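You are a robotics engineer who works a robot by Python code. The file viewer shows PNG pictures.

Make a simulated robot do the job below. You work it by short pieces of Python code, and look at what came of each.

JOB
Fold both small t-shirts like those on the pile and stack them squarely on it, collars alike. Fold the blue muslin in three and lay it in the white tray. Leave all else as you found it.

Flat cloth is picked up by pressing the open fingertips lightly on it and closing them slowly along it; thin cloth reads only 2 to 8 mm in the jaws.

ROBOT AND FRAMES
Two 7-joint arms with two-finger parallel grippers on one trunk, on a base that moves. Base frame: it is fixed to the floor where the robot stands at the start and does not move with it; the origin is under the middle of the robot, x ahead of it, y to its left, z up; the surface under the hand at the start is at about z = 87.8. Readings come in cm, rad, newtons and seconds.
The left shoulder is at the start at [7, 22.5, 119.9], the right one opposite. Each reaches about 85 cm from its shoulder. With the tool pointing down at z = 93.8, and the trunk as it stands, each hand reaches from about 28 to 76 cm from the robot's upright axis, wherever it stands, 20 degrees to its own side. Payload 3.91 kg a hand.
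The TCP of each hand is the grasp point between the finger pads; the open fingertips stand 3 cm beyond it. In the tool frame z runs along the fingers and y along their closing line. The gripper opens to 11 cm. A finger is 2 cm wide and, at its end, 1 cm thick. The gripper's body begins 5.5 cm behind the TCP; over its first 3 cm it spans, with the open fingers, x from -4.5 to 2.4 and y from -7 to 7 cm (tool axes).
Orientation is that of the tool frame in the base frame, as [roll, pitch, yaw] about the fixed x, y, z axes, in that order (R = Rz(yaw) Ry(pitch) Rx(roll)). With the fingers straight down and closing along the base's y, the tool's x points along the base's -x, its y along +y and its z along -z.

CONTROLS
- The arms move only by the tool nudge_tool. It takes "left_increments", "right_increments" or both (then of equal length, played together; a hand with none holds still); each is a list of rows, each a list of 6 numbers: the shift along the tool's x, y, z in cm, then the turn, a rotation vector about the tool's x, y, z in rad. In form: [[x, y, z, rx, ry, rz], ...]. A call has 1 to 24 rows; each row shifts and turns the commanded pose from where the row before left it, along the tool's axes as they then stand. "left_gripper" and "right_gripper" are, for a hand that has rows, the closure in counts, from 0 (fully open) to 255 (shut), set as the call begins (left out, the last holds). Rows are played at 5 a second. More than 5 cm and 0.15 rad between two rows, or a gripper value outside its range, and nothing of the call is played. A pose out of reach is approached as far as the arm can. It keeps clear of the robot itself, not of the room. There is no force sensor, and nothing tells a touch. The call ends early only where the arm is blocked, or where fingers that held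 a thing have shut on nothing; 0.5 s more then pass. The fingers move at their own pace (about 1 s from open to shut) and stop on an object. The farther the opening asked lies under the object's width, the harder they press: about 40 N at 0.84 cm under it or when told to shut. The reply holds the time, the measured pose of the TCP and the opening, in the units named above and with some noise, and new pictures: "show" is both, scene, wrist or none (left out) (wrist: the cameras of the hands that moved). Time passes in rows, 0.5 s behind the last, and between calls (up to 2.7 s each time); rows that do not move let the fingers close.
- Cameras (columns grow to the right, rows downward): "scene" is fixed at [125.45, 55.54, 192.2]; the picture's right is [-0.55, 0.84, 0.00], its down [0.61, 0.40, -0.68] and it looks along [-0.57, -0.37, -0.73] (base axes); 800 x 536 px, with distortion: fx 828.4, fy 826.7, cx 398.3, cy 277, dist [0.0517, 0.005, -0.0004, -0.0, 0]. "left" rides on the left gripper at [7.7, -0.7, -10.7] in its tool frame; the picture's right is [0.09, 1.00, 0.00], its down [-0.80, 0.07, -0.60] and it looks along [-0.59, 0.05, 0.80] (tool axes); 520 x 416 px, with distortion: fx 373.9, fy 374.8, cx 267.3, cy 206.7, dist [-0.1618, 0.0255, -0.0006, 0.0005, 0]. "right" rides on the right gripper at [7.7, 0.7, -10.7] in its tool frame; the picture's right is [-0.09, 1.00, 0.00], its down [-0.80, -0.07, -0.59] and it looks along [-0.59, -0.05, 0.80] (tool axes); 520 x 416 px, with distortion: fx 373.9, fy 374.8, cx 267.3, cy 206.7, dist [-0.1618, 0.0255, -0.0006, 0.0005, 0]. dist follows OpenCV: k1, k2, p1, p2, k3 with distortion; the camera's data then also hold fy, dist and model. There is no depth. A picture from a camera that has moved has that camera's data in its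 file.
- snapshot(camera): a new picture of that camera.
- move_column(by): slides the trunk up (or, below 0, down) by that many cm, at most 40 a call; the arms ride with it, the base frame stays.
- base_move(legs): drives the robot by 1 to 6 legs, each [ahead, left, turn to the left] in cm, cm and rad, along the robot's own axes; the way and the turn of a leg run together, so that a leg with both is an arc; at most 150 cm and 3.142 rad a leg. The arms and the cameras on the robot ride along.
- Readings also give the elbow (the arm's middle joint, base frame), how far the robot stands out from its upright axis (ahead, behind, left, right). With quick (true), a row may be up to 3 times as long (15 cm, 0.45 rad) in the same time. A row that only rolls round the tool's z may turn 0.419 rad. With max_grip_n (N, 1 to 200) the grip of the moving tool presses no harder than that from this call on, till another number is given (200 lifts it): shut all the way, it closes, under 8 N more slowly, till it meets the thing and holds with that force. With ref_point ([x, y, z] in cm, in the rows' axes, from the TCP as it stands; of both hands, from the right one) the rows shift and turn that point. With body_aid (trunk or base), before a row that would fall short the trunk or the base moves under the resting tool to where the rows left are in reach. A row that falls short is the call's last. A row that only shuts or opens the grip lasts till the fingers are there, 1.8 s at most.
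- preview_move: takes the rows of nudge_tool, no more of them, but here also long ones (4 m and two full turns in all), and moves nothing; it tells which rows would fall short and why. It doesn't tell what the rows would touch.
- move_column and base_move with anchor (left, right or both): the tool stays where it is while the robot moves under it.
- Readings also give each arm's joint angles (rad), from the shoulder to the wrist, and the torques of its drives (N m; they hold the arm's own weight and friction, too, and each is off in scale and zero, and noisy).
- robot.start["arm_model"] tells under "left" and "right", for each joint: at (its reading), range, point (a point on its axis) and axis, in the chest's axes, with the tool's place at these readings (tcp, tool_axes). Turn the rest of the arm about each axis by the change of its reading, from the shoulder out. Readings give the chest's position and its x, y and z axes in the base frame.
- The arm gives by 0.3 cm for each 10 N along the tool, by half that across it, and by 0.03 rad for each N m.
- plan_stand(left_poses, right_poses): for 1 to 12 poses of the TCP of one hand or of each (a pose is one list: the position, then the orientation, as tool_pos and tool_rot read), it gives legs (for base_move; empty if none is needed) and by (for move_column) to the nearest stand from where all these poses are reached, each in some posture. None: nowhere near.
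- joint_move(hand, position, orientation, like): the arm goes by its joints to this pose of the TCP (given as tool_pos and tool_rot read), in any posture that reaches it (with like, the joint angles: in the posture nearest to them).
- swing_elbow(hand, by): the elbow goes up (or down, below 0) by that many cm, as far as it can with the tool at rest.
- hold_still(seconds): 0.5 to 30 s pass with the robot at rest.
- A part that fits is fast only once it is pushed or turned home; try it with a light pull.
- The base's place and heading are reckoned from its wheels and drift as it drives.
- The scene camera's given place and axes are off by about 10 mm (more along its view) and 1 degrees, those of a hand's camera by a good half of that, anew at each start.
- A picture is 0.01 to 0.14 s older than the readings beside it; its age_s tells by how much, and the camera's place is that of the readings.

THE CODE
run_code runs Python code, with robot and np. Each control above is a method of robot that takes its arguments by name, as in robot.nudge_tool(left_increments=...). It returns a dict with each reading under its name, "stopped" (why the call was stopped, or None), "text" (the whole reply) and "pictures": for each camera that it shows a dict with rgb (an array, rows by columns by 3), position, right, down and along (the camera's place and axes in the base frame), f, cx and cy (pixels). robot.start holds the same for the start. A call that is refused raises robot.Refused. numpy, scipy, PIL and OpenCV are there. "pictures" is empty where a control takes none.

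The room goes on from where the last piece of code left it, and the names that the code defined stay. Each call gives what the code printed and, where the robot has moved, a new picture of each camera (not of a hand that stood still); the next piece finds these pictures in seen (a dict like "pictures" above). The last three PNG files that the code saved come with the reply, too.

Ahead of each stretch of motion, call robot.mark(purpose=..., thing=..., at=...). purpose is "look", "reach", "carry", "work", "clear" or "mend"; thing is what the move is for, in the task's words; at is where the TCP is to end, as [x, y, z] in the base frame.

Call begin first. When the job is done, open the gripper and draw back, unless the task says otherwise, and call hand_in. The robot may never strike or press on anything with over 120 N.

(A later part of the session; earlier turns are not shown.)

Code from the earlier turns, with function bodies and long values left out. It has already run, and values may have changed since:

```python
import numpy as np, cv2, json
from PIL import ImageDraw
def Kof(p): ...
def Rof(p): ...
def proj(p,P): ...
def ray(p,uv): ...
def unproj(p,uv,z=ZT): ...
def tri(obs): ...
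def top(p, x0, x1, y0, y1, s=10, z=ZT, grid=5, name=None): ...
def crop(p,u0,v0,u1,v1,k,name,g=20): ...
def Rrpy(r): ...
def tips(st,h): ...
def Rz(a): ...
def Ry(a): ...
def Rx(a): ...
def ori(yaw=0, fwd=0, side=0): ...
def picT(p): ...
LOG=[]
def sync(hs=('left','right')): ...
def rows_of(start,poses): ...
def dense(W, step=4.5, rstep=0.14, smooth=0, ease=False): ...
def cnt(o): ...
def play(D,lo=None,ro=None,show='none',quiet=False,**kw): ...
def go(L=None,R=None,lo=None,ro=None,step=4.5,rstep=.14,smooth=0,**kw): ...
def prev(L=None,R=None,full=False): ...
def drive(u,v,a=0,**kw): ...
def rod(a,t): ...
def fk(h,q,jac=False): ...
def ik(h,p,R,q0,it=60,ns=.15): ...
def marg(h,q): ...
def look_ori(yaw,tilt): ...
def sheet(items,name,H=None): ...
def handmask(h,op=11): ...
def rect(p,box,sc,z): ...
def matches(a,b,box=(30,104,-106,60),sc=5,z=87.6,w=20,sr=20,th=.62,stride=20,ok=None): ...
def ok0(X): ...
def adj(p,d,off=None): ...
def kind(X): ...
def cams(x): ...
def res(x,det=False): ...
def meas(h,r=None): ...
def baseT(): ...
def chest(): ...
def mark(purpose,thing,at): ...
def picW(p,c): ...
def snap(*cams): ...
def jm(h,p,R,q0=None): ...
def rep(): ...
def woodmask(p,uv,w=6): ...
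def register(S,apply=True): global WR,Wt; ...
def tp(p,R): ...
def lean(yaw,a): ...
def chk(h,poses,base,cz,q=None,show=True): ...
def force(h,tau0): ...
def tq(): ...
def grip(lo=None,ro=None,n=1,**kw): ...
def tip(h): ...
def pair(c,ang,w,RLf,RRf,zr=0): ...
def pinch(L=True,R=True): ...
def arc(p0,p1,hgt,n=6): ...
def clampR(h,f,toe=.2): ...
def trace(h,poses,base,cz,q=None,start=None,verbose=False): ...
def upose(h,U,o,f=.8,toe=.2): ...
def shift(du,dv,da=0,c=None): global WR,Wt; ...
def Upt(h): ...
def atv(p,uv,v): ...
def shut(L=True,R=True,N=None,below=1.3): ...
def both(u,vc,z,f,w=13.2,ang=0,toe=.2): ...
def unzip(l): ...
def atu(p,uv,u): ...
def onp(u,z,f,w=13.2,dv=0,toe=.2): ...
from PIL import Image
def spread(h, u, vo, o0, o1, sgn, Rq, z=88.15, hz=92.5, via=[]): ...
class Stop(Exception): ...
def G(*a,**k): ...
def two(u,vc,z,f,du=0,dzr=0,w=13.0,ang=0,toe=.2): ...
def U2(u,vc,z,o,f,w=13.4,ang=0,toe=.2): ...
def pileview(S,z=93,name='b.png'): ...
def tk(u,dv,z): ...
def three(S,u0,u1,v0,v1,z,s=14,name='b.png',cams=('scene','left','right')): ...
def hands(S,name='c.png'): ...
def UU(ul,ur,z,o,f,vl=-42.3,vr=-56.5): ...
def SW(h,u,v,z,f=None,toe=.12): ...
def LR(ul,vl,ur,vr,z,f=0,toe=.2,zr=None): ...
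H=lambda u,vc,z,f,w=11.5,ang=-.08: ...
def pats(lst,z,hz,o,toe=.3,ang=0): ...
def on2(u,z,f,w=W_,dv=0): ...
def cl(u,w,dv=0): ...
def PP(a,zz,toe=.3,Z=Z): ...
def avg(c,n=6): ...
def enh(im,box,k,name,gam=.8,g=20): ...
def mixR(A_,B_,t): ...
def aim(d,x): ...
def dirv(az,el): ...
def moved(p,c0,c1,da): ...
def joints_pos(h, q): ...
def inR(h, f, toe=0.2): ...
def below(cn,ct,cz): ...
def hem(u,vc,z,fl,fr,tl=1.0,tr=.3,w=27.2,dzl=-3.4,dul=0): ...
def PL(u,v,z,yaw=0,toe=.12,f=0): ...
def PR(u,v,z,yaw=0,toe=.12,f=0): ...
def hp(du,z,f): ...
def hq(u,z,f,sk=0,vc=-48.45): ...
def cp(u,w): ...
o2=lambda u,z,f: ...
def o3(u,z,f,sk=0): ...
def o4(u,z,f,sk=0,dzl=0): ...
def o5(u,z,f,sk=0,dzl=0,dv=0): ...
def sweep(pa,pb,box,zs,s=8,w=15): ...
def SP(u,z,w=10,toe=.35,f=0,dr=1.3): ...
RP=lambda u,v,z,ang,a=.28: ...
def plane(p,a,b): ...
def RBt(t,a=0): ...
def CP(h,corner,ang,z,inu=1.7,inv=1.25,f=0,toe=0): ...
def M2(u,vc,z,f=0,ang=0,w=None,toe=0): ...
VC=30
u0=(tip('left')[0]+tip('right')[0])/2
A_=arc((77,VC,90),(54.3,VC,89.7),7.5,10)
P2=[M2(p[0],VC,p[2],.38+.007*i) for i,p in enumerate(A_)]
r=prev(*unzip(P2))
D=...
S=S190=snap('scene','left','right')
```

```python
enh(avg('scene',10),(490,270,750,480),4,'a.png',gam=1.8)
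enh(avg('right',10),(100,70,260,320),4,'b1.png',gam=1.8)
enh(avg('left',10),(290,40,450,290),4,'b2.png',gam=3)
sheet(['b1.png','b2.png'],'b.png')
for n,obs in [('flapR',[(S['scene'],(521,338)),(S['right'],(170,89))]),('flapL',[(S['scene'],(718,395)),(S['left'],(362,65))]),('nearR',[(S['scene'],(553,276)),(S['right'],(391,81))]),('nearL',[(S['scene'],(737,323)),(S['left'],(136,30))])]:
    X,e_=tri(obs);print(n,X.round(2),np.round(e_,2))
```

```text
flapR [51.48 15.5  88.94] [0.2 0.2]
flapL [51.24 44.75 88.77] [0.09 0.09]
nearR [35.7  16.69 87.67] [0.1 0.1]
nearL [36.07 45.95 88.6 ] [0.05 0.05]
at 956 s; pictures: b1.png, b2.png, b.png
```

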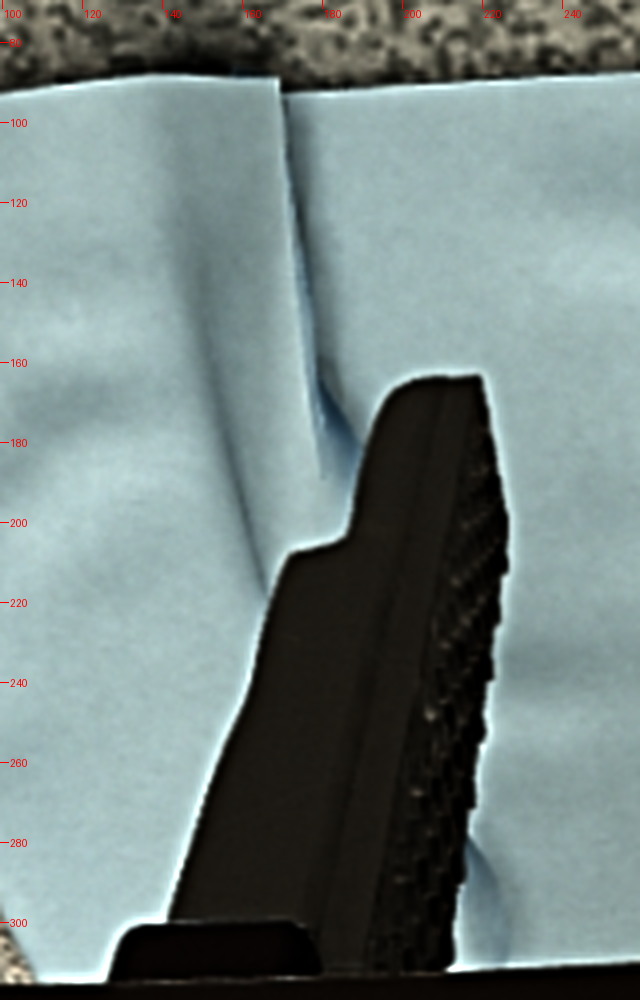

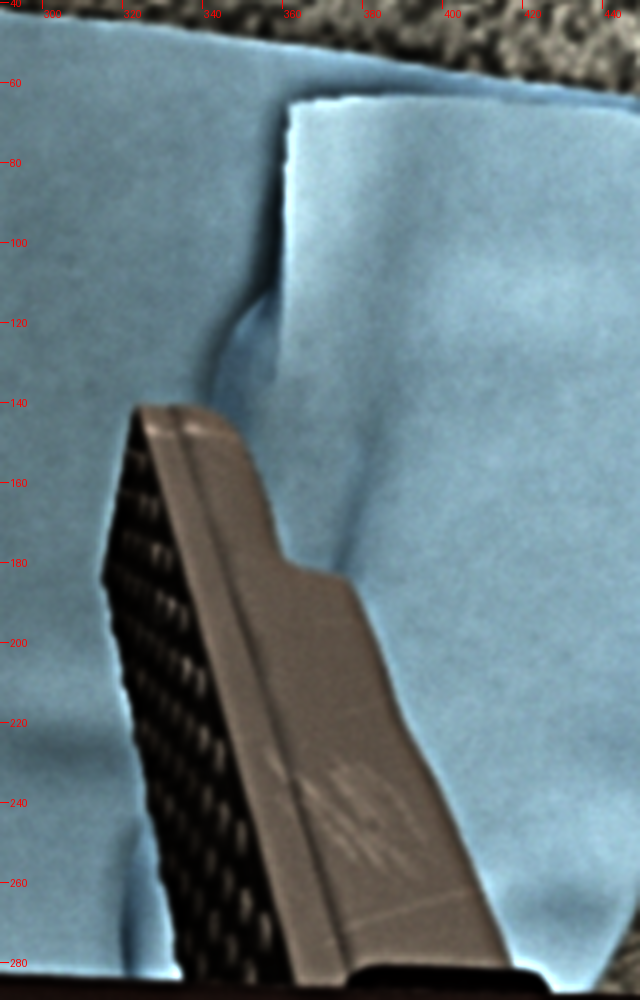

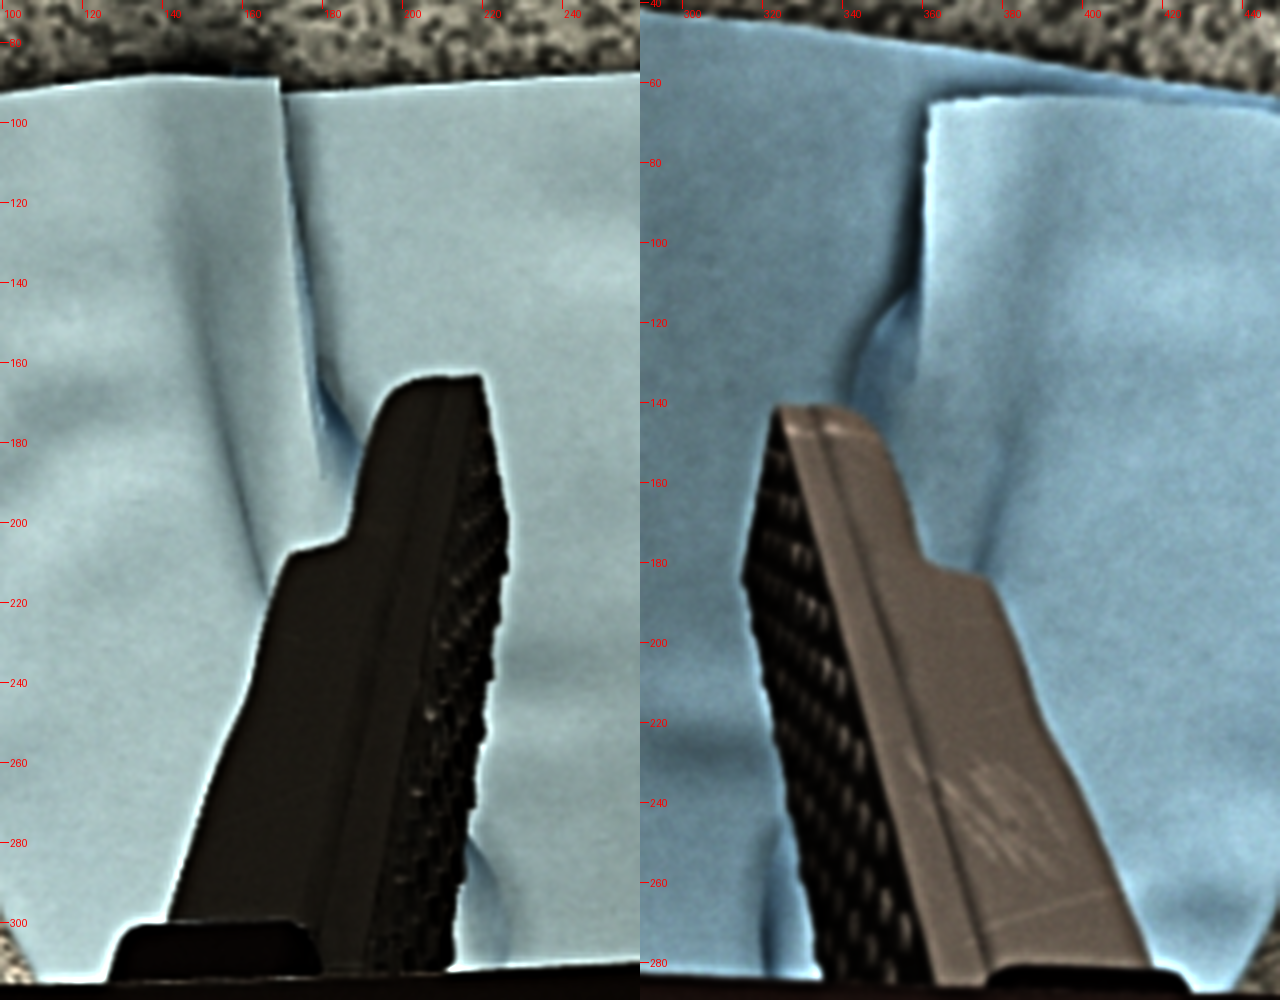

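```python
XA=unproj(S['left'],(136,30),88.2)[0];XB=unproj(S['right'],(391,81),88.2)[0];print(XA.round(2),XB.round(2))
mark('reach','blue muslin (two free corners)',(37.7,44.5,91))
PL_=[CP('left',XA,0,95,2.4,f=.03),CP('left',XA,0,89.6,1.9,f=.05)];PR_=[CP('right',XB,0,95,2.4,f=.03),CP('right',XB,0,89.6,1.9,f=.05)]
r=prev(PL_+[CP('left',XA,0,88.1,1.9,f=.05)],PR_+[CP('right',XB,0,88.1,1.9,f=.05)])
if 'every row' in r['text']:
    G(PL_,PR_,4.6,4.6,step=3,smooth=1);rep()
    S=S191=snap('left','right');hands(S,'a.png')
```

```text
[35.91 45.82 88.2 ] [35.8 16.6 88.2]
every row is in reach
left tcp [37.73 44.48 92.68] tip [37.87 44.48 89.68] err [ 0.07 -0.08  0.08] 0.002 open 4.56 q [ 1.76  0.63 -2.17  2.32 -1.1  -0.26  1.58]
right tcp [37.6  17.85 92.61] tip [37.77 17.84 89.61] err [ 0.05 -0.    0.01] 0.007 open 4.56 q [ 1.76  0.61 -2.18  2.32 -1.09 -0.27  1.62]
t 958.3 base [ 7.028 31.096  0.002] chest z 128.62 stopped None
at 958 s; pictures: scene, right, left, a.png
```

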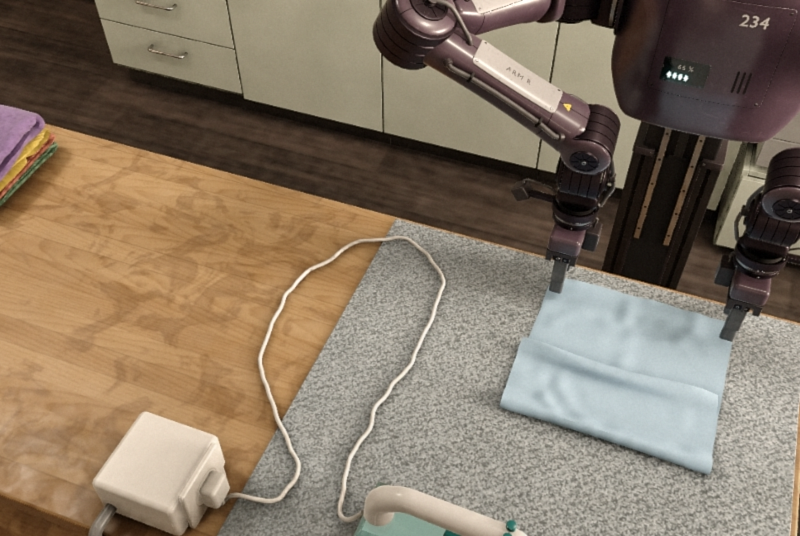

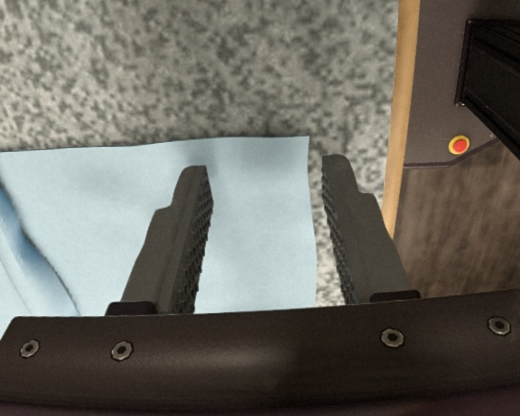

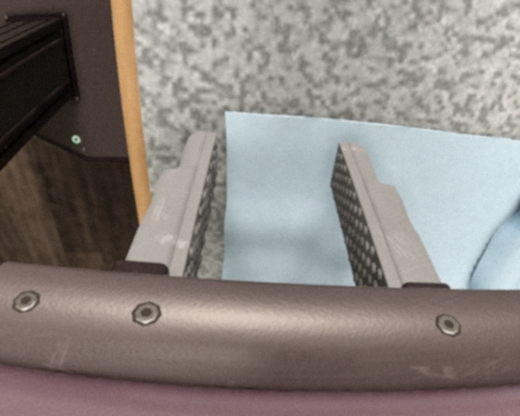

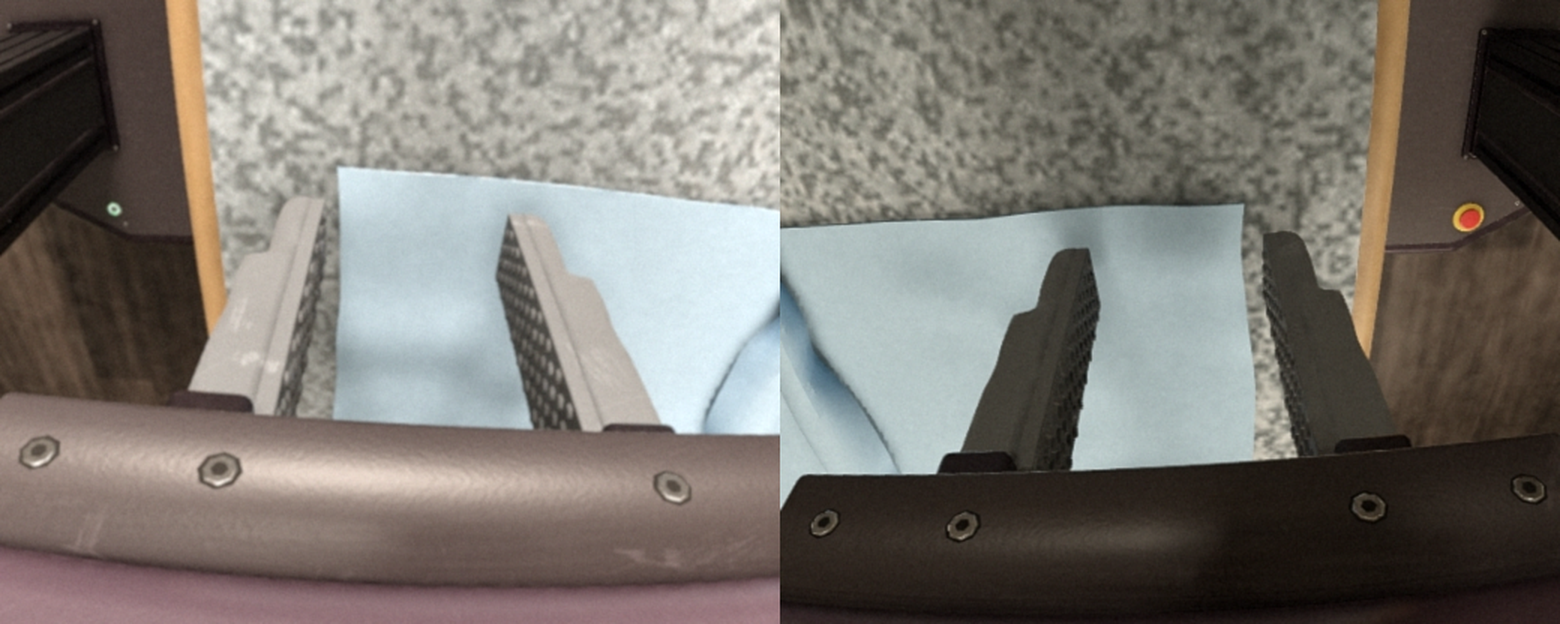

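```python
play({'left':[CP('left',XA,0,z,1.9,f=.05) for z in(88.9,88.4,88.08)],'right':[CP('right',XB,0,z,1.95,f=.05) for z in(88.9,88.4,88.06)]})
shut(True,True,N=12,below=.7)
S=S192=snap('left','right','scene');hands(S,'a.png')
```

```text
left tcp [37.71 44.48 91.33] tip [37.85 44.47 88.33] err [ 0.05 -0.09  0.25] 0.003 open 4.56 q [ 1.72  0.62 -2.19  2.28 -1.08 -0.29  1.56]
right tcp [37.61 17.86 91.32] tip [37.78 17.85 88.32] err [0.01 0.   0.26] 0.008 open 4.56 q [ 1.73  0.6  -2.2   2.29 -1.07 -0.3   1.59]
t 959.2 base [ 7.038 31.093  0.002] chest z 128.66 stopped None
left tcp [37.89 44.47 91.31] tip [38.07 44.48 88.32] err [ 0.23 -0.1   0.23] 0.011 open 0.27 q [ 1.72  0.61 -2.19  2.29 -1.08 -0.31  1.57]
right tcp [37.78 17.86 91.28] tip [37.96 17.86 88.29] err [0.18 0.01 0.22] 0.011 open 0.27 q [ 1.72  0.6  -2.2   2.29 -1.07 -0.31  1.6 ]
t 962.6 base [ 7.038 31.093  0.002] chest z 128.62 stopped None
at 963 s; pictures: scene, right, left, a.png
```

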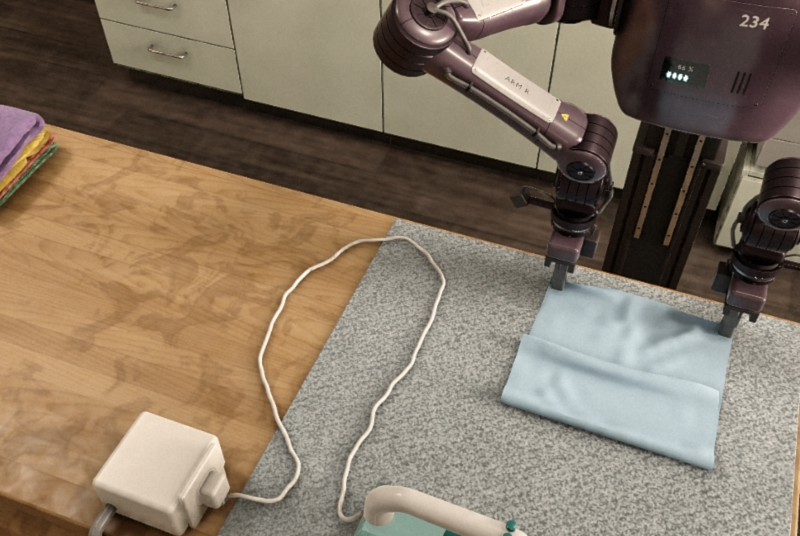

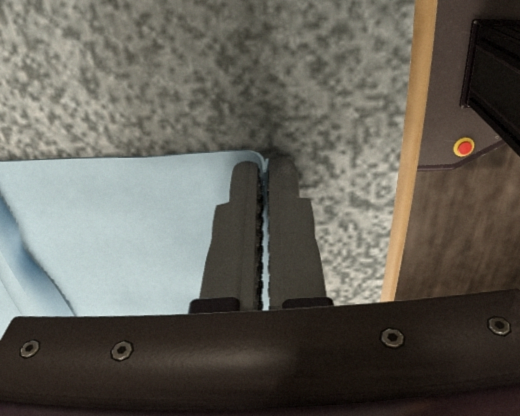

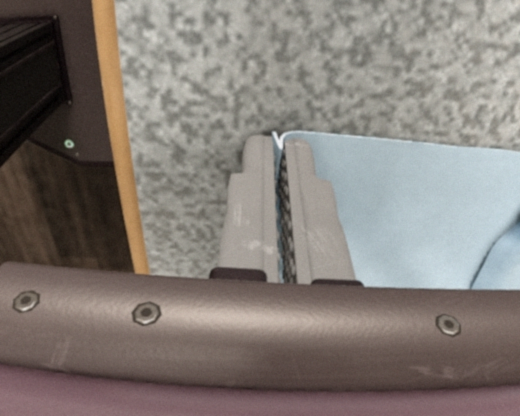

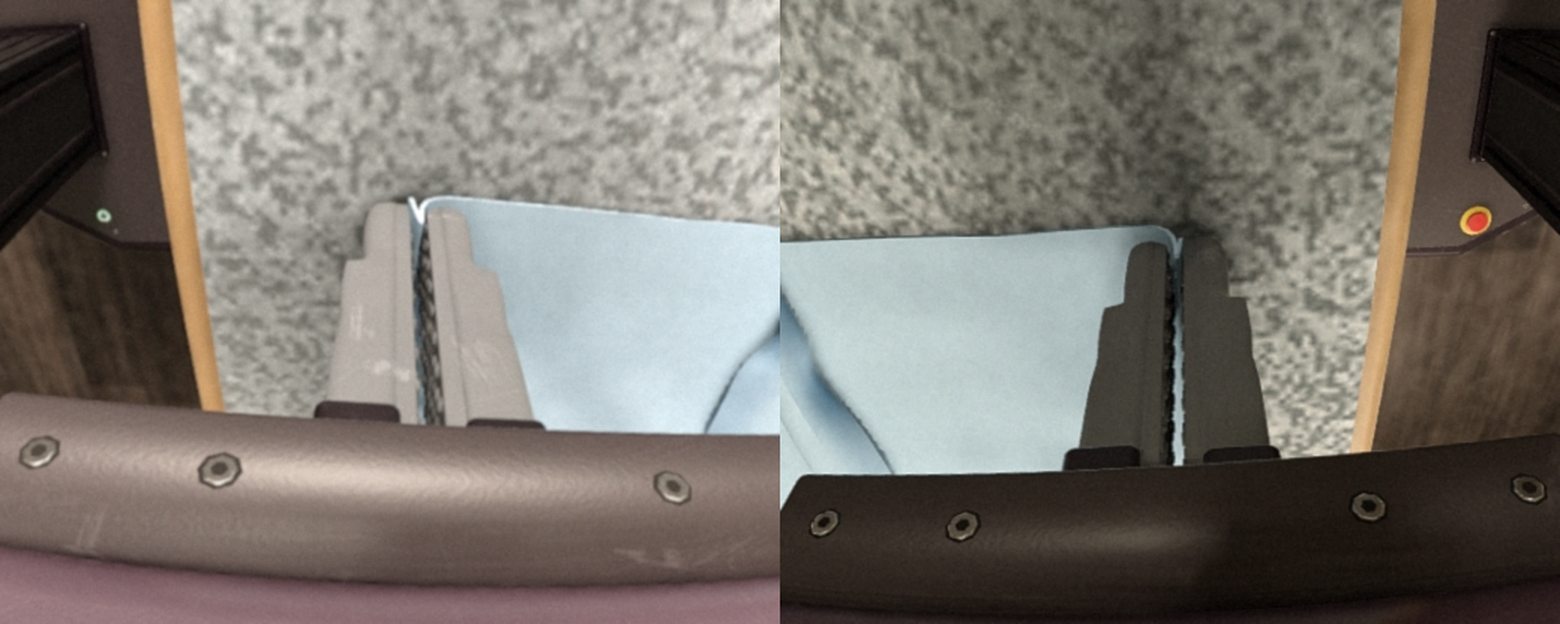

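```python
mark('work','blue muslin (fold the near third)',(60.8,44.1,92.8))
A_=arc((37.8,31.2,88.3),(59.8,30.6,89.9),8.0,11)
P2=[M2(37.8,31.2,89.0,.05,w=26.7)]+[M2(p[0],p[1],p[2],.05-.35*(i+1)/11,w=26.7+.45*min(1,(i+1)/5)) for i,p in enumerate(A_)]
r=prev(*unzip(P2))
if 'every row' in r['text']:
    G(*unzip(P2),step=2.2);rep()
S=S193=snap('scene','left','right');hands(S)
top(S['scene'],38,72,8,52,s=16,z=88.6,name='b.png')
```

```text
every row is in reach
left tcp [60.73 44.15 92.76] tip [59.87 44.16 89.89] err [ 0.05 -0.03 -0.01] 0.009 open 0.27 q [ 1.67  0.16 -2.22  1.04 -1.25  0.61  0.85]
right tcp [60.76 17.02 92.86] tip [59.88 17.02 89.99] err [ 0.07 -0.01  0.09] 0.004 open 0.27 q [ 1.69  0.2  -2.25  1.08 -1.23  0.62  0.86]
t 966.8 base [ 7.038 31.093  0.002] chest z 128.83 stopped None
at 967 s; pictures: scene, right, left, c.png, b.png
```

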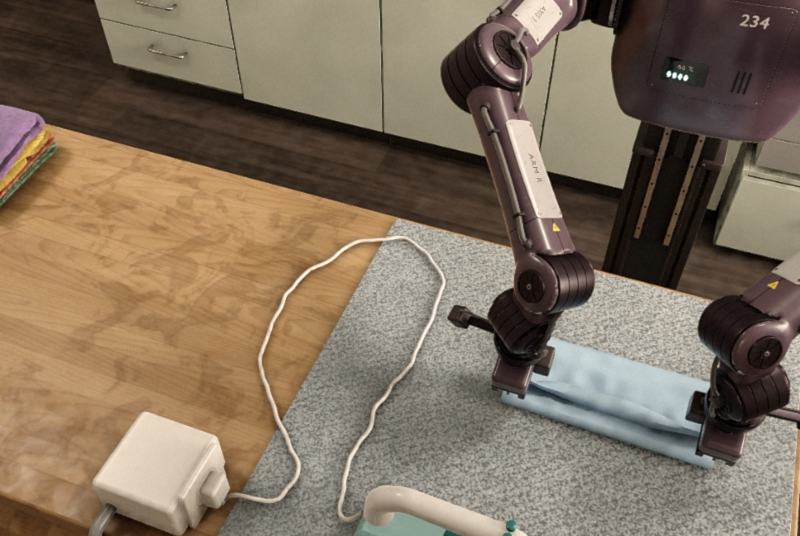

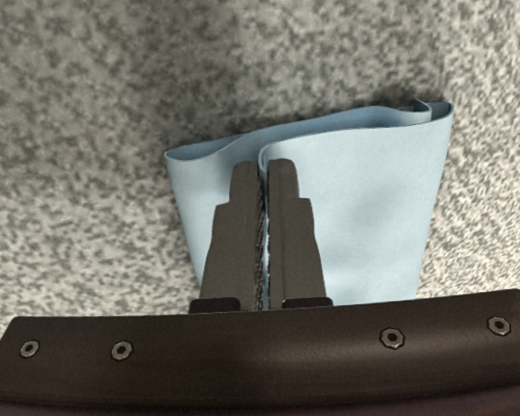

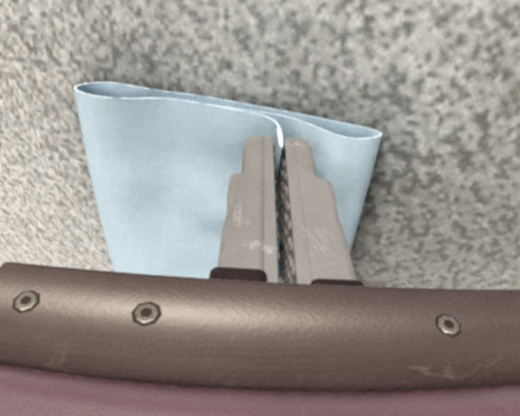

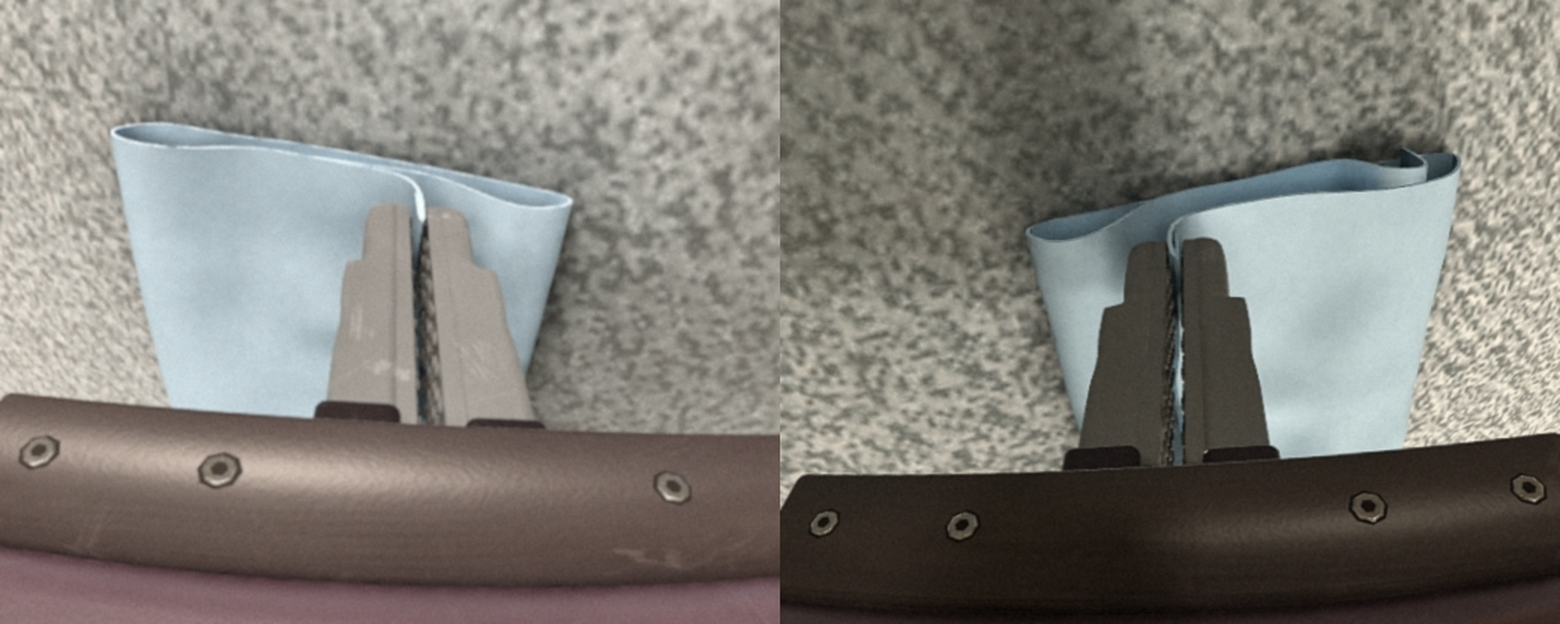

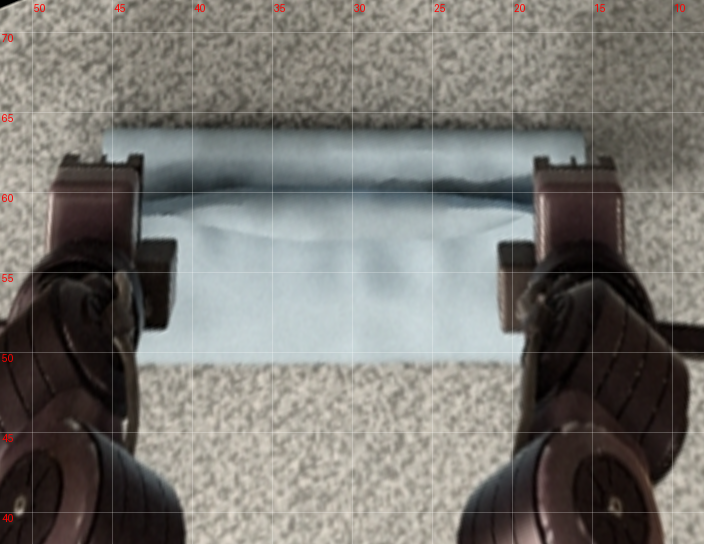

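```python
mark('clear','blue muslin (let go, wipe the edge flat)',(64,44.1,100))
W2=27.15
D=[M2(59.8,30.6,89.8,-.27,w=W2),M2(59.7,30.6,89.6,-.22,w=W2),M2(59.6,30.6,89.4,-.17,w=W2),M2(59.6,30.6,89.25,-.12,w=W2)]
play(dict(zip(('left','right'),unzip(D))),3.0,3.0,max_grip_n=200,quiet=True)
D=[M2(60.4,30.6,89.05,-.07,w=W2),M2(61.4,30.6,88.95,-.03,w=W2),M2(62.4,30.6,88.9,0,w=W2),M2(63.4,30.6,88.9,0,w=W2),M2(64.4,30.6,88.9,0,w=W2),M2(65.2,30.6,88.85,0,w=W2),M2(65.3,30.6,88.8,0,w=W2),M2(65.5,30.6,90.5,0,w=W2),M2(65,30.6,94,0,w=W2),M2(62.5,30.6,97.5,0,w=W2),M2(59,30.6,100,0,w=W2)]
play(dict(zip(('left','right'),unzip(D))))
S=S194=snap('scene','left','right');hands(S)
enh(avg('scene',8),(490,320,750,480),4,'a.png',gam=1.6)
three(S,44,70,10,50,88.6,s=13,name='b.png');Image.open('a.png').save('a.png');hands(S)
```

```text
left tcp [ 58.79  44.18 103.18] tip [ 58.79  44.19 100.18] err [-0.21  0.    0.18] 0.002 open 3.06 q [ 1.94  0.46 -2.06  1.62 -1.23  0.31  1.12]
right tcp [ 58.8   17.04 103.14] tip [ 58.79  17.04 100.14] err [-0.2   0.02  0.14] 0.002 open 2.99 q [ 1.96  0.49 -2.09  1.64 -1.22  0.31  1.13]
t 972.9 base [ 7.028 31.096  0.002] chest z 128.79 stopped None
at 973 s; pictures: scene, right, left, b.png, a.png, c.png
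```

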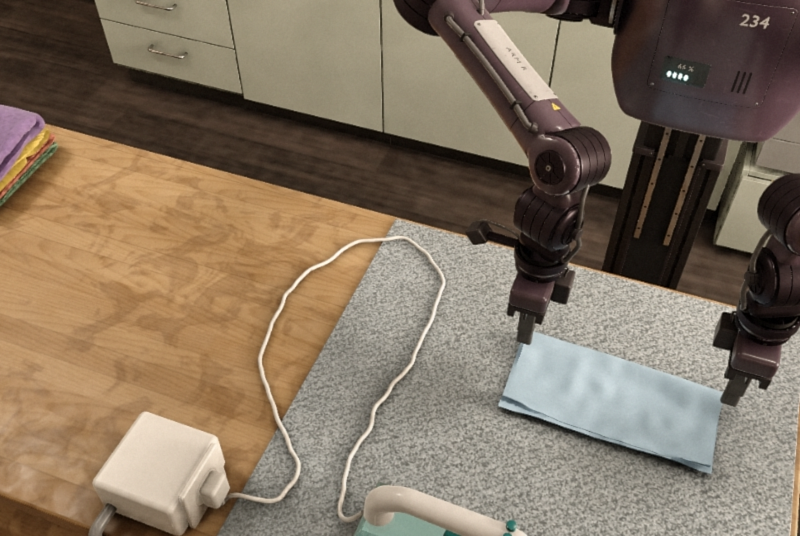

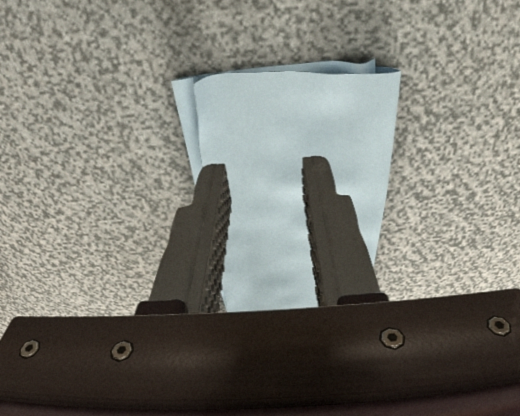

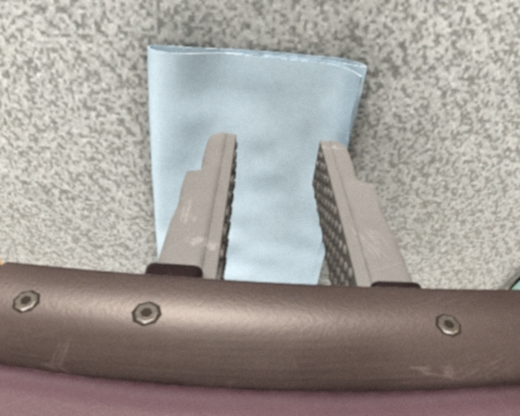

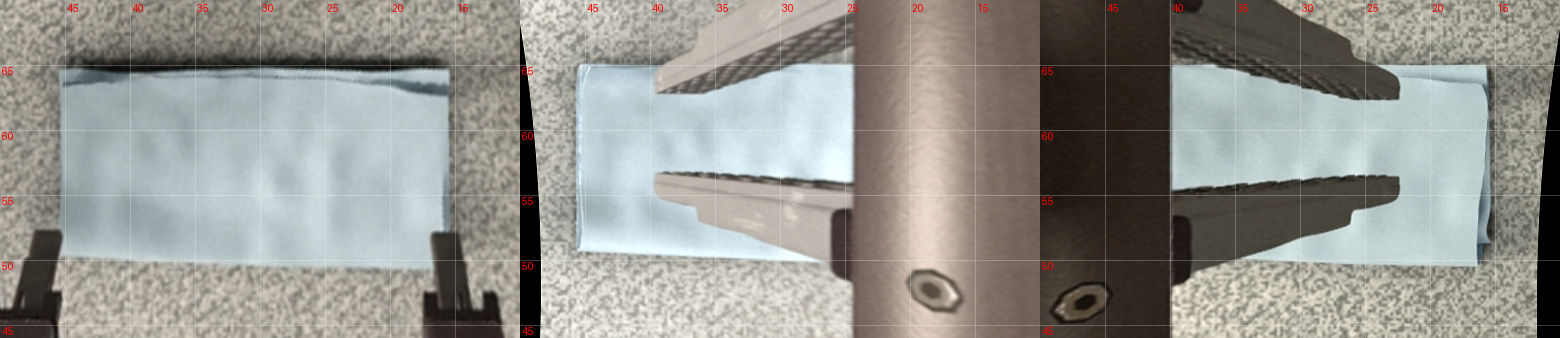

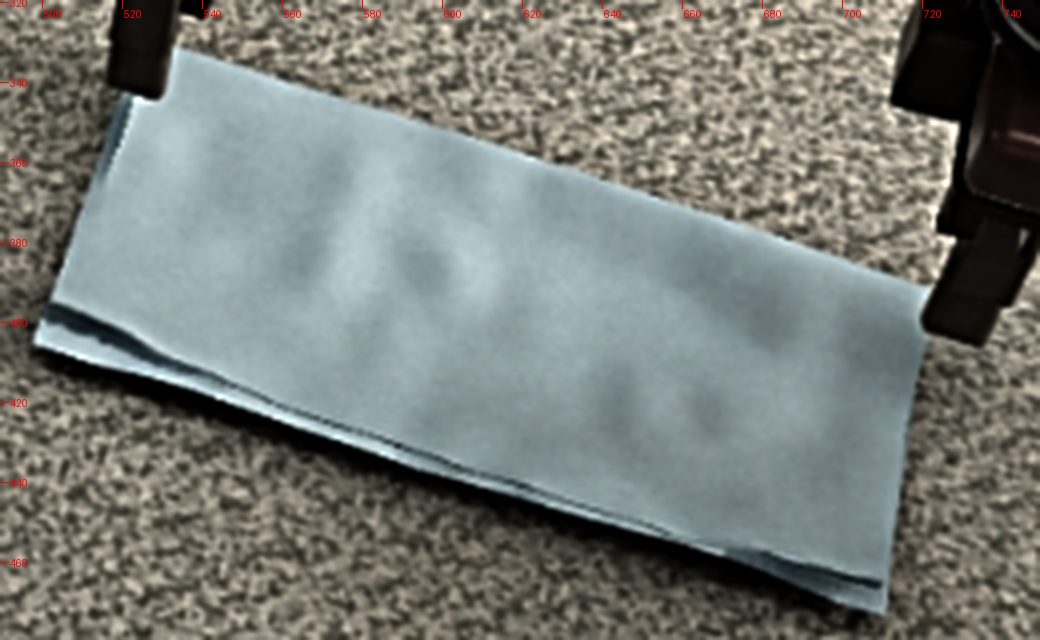

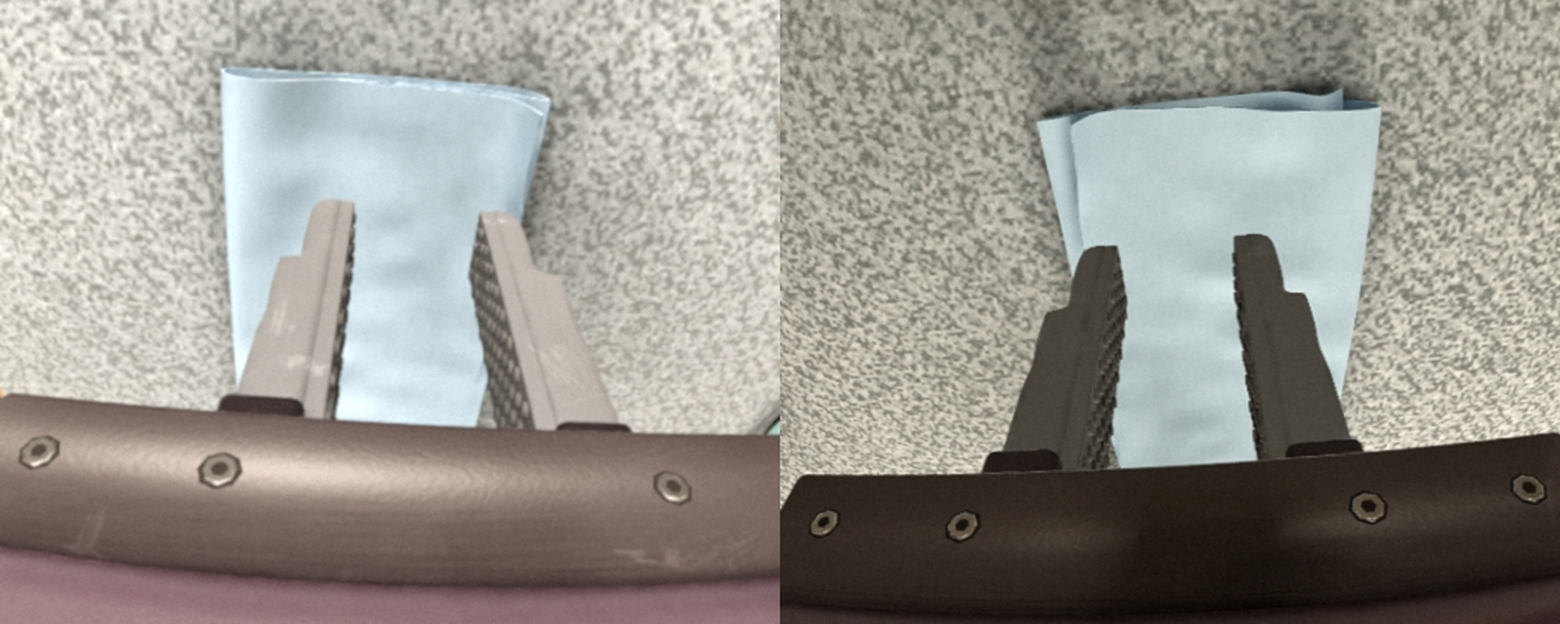

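```python
pts=np.array([(u,v,0) for u in(0,40,80,120) for v in(-140,-170,-200)])
c=[]
for i,o in enumerate(LOG):
    for h in('left','right'):
        if h in o and isinstance(o[h],dict) and 'position' in o[h]:
            p=o[h];uv=proj(p,pts)
            # not hidden by the table top
            t=(87.8-p['position'][2])/(pts[:,2]-p['position'][2]);Q=p['position']+(pts-p['position'])*t[:,None]
            vis=~((Q[:,0]>31)&(Q[:,0]<102)&(Q[:,1]>-102))
            ok=np.array([(5<a<515 and 5<b<290) for a,b in uv])&vis
            if ok.sum()>=4: c.append((int(ok.sum()),i,h,p['position'].round(0).tolist(),''.join(str(int(x)) for x in ok)))
c.sort(reverse=True)
for x in c[:30]: print(x)
```

```text
(9, 164, 'left', [42.0, -73.0, 129.0], '111011011011')
(9, 41, 'left', [31.0, -73.0, 127.0], '111011011011')
(9, 40, 'left', [33.0, -73.0, 127.0], '111011011011')
(8, 103, 'left', [22.0, -35.0, 95.0], '000110111111')
(8, 102, 'left', [21.0, -35.0, 94.0], '000110111111')
(8, 82, 'left', [24.0, -33.0, 100.0], '110111111000')
(8, 81, 'left', [24.0, -33.0, 100.0], '110111111000')
(8, 79, 'left', [24.0, -33.0, 98.0], '110111111000')
(8, 57, 'left', [25.0, -34.0, 98.0], '110111111000')
(8, 56, 'left', [25.0, -34.0, 98.0], '110111111000')
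(8, 55, 'left', [24.0, -34.0, 97.0], '110111111000')
(8, 36, 'left', [20.0, -33.0, 92.0], '000110111111')
(7, 162, 'left', [21.0, -32.0, 95.0], '000100111111')
(7, 161, 'left', [21.0, -32.0, 93.0], '000100111111')
(7, 64, 'left', [22.0, -30.0, 95.0], '000100111111')
(7, 63, 'left', [21.0, -30.0, 93.0], '000100111111')
(6, 173, 'left', [41.0, -69.0, 122.0], '111001001001')
(6, 171, 'left', [44.0, -68.0, 125.0], '111001001001')
(6, 170, 'left', [44.0, -68.0, 125.0], '111001001001')
(6, 165, 'left', [40.0, -73.0, 120.0], '111001001001')
(6, 109, 'left', [44.0, -67.0, 125.0], '111001001001')
(6, 74, 'left', [23.0, -74.0, 99.0], '000111111000')
(6, 66, 'left', [40.0, -72.0, 124.0], '111001001001')
(6, 54, 'left', [27.0, -34.0, 102.0], '111111000000')
(6, 39, 'left', [35.0, -73.0, 124.0], '111001001001')
(6, 38, 'left', [55.0, -73.0, 144.0], '000011011011')
(6, 3, 'right', [42.0, -59.0, 134.0], '111001001001')
(5, 75, 'left', [24.0, -74.0, 99.0], '000011111000')
(5, 53, 'left', [26.0, -34.0, 98.0], '110111000000')
(5, 52, 'left', [26.0, -34.0, 101.0], '110111000000')
at 973 s; pictures: none, as the robot has not moved
```

```python
def ov(i,h):
    p=LOG[i][h];I=Image.fromarray((np.clip(p['rgb']/255.,0,1)**.7*255).astype(np.uint8)).resize((780,624),Image.LANCZOS);D=ImageDraw.Draw(I)
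    for u in(0,40,80,120):
        for v in(-120,-150,-180):
            a,b=proj(p,(u,v,0))[0]*1.5
            if 0<a<780 and 0<b<624: D.ellipse([a-2,b-2,a+2,b+2],fill=(255,0,0));D.text((a+3,b),f'{u},{v}',fill=(255,255,0))
    return np.array(I)
Image.fromarray(np.vstack([np.hstack([ov(164,'left'),ov(38,'left')]),np.hstack([ov(74,'left'),ov(3,'right')])])).save('a.png')
```

```text
at 973 s; pictures: a.png
```

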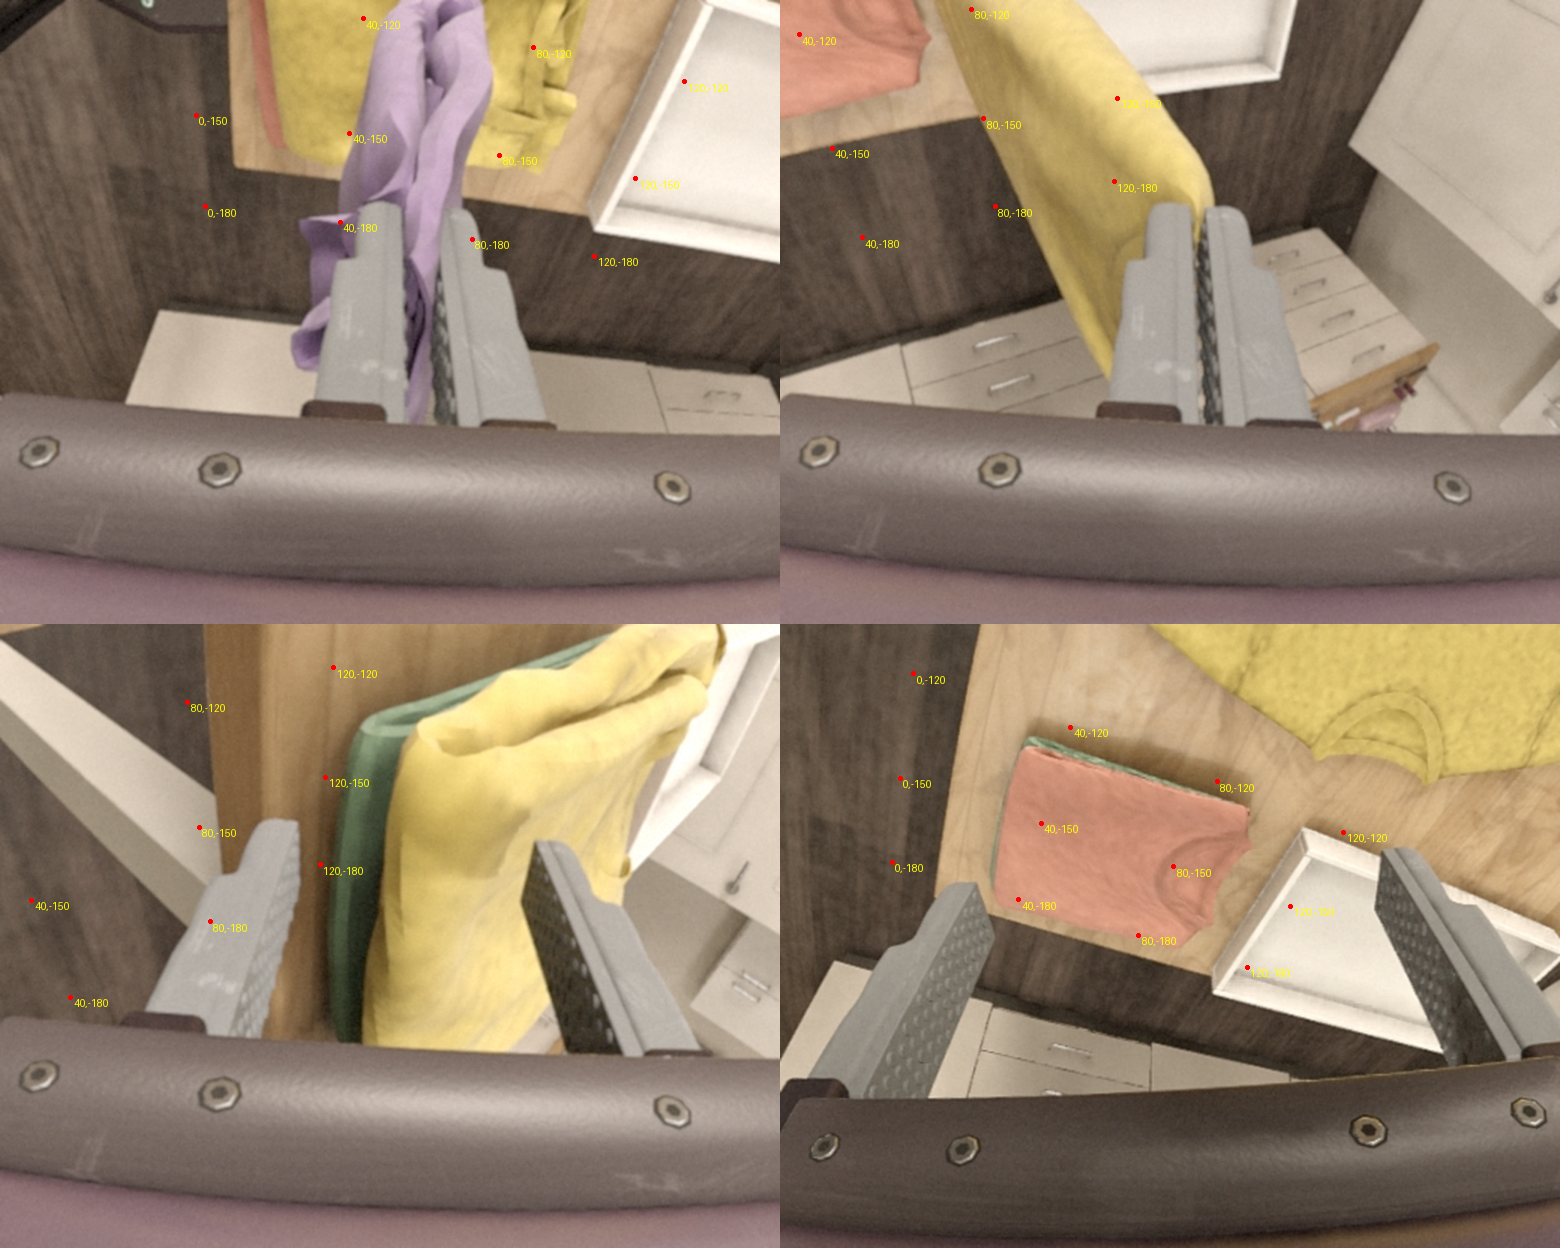

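```python
print(unproj(LOG[164]['left'],np.array([(160,311),(650,365),(770,378)])/1.5,0).round(0))
print(unproj(LOG[38]['left'],np.array([(1350-780,145),(1405-780,10),(1310-780,228),(905-780,345)])/1.5,0).round(0))
print(unproj(LOG[38]['left'],np.array([(1350-780,145),(1405-780,10)])/1.5,100).round(0))
Image.fromarray(np.vstack([np.hstack([ov(103,'left'),ov(82,'left')]),np.hstack([ov(54,'left'),ov(75,'left')])])).save('a.png')
```

```text
[[ -21. -230.    0.]
 [ 167. -231.    0.]
 [ 228. -232.    0.]]
[[ 227. -184.    0.]
 [ 232. -126.    0.]
 [ 220. -227.    0.]
 [  41. -229.    0.]]
[[ 108. -107.  100.]
 [ 109.  -89.  100.]]
at 973 s; pictures: a.png
```

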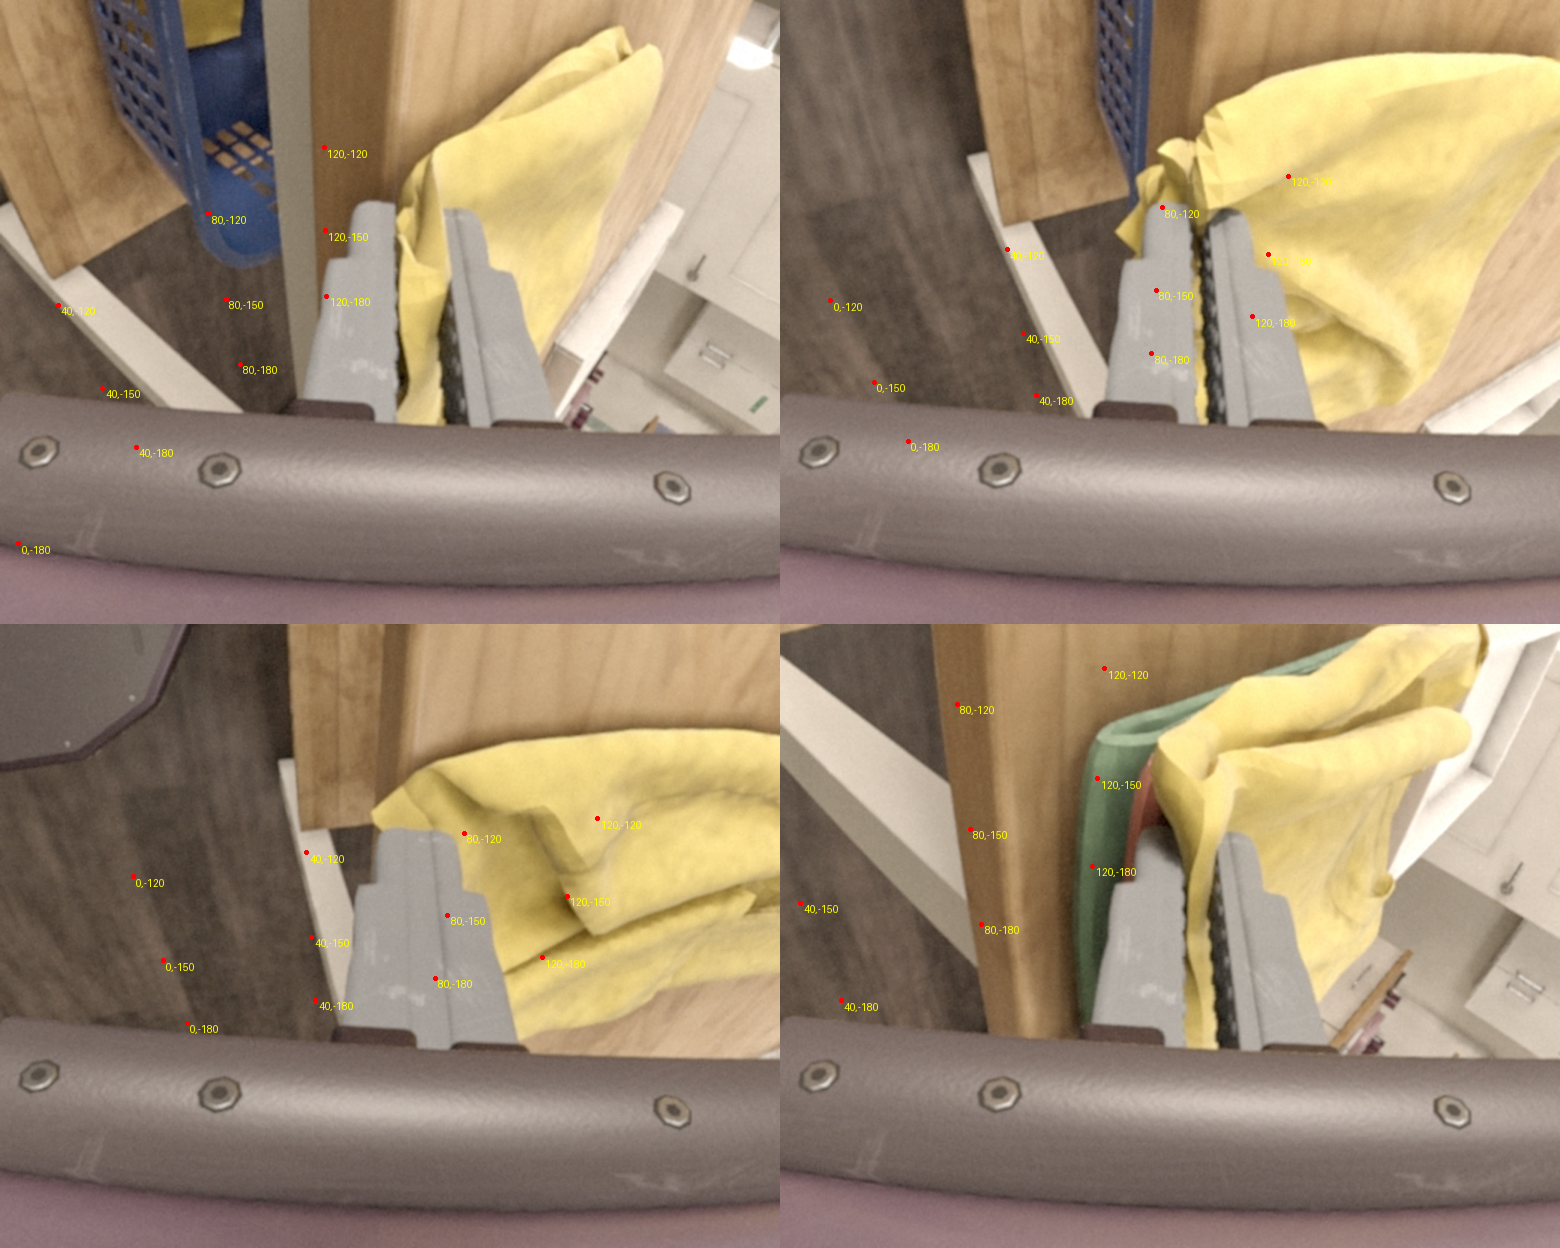

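```python
XA=unproj(S['left'],(367,65),88.7)[0];XB=unproj(S['right'],(171.5,80),88.7)[0];print(XA.round(2),XB.round(2))
print(unproj(S['left'],[(360,76),(148,45)],89).round(2),unproj(S['right'],[(194,84),(400,71)],89).round(2))
mark('reach','folded blue muslin',(63.7,43.9,91.3))
FL=lambda z:tp((XA[0]-1.45,XA[1]-1.6,z),clampR('left',-.08,0));FR=lambda z:tp((XB[0]-1.45,XB[1]+1.75,z),clampR('right',-.08,0))
r=prev([FL(94),FL(88.3)],[FR(94),FR(88.3)])
if 'every row' in r['text']:
    G([FL(94),FL(90.2)],[FR(94),FR(90.2)],3.6,3.6,step=3,smooth=1);rep()
    S=S195=snap('left','right');hands(S,'a.png')
```

```text
[65.05 45.42 88.7 ] [64.91 15.62 88.7 ]
[[64.65 44.73 89.  ]
 [50.88 45.7  89.  ]] [[63.37 15.98 89.  ]
 [49.67 16.2  89.  ]]
every row is in reach
left tcp [63.9  43.82 93.33] tip [63.67 43.83 90.34] err [ 0.06 -0.    0.14] 0.004 open 3.57 q [ 1.71  0.24 -2.19  1.18 -1.12  0.4   0.96]
right tcp [63.69 17.4  93.28] tip [63.46 17.39 90.29] err [-0.01  0.03  0.09] 0.004 open 3.57 q [ 1.72  0.29 -2.18  1.22 -1.12  0.38  0.96]
t 974.7 base [ 7.028 31.096  0.002] chest z 128.77 stopped None
at 975 s; pictures: scene, right, left, a.png
```

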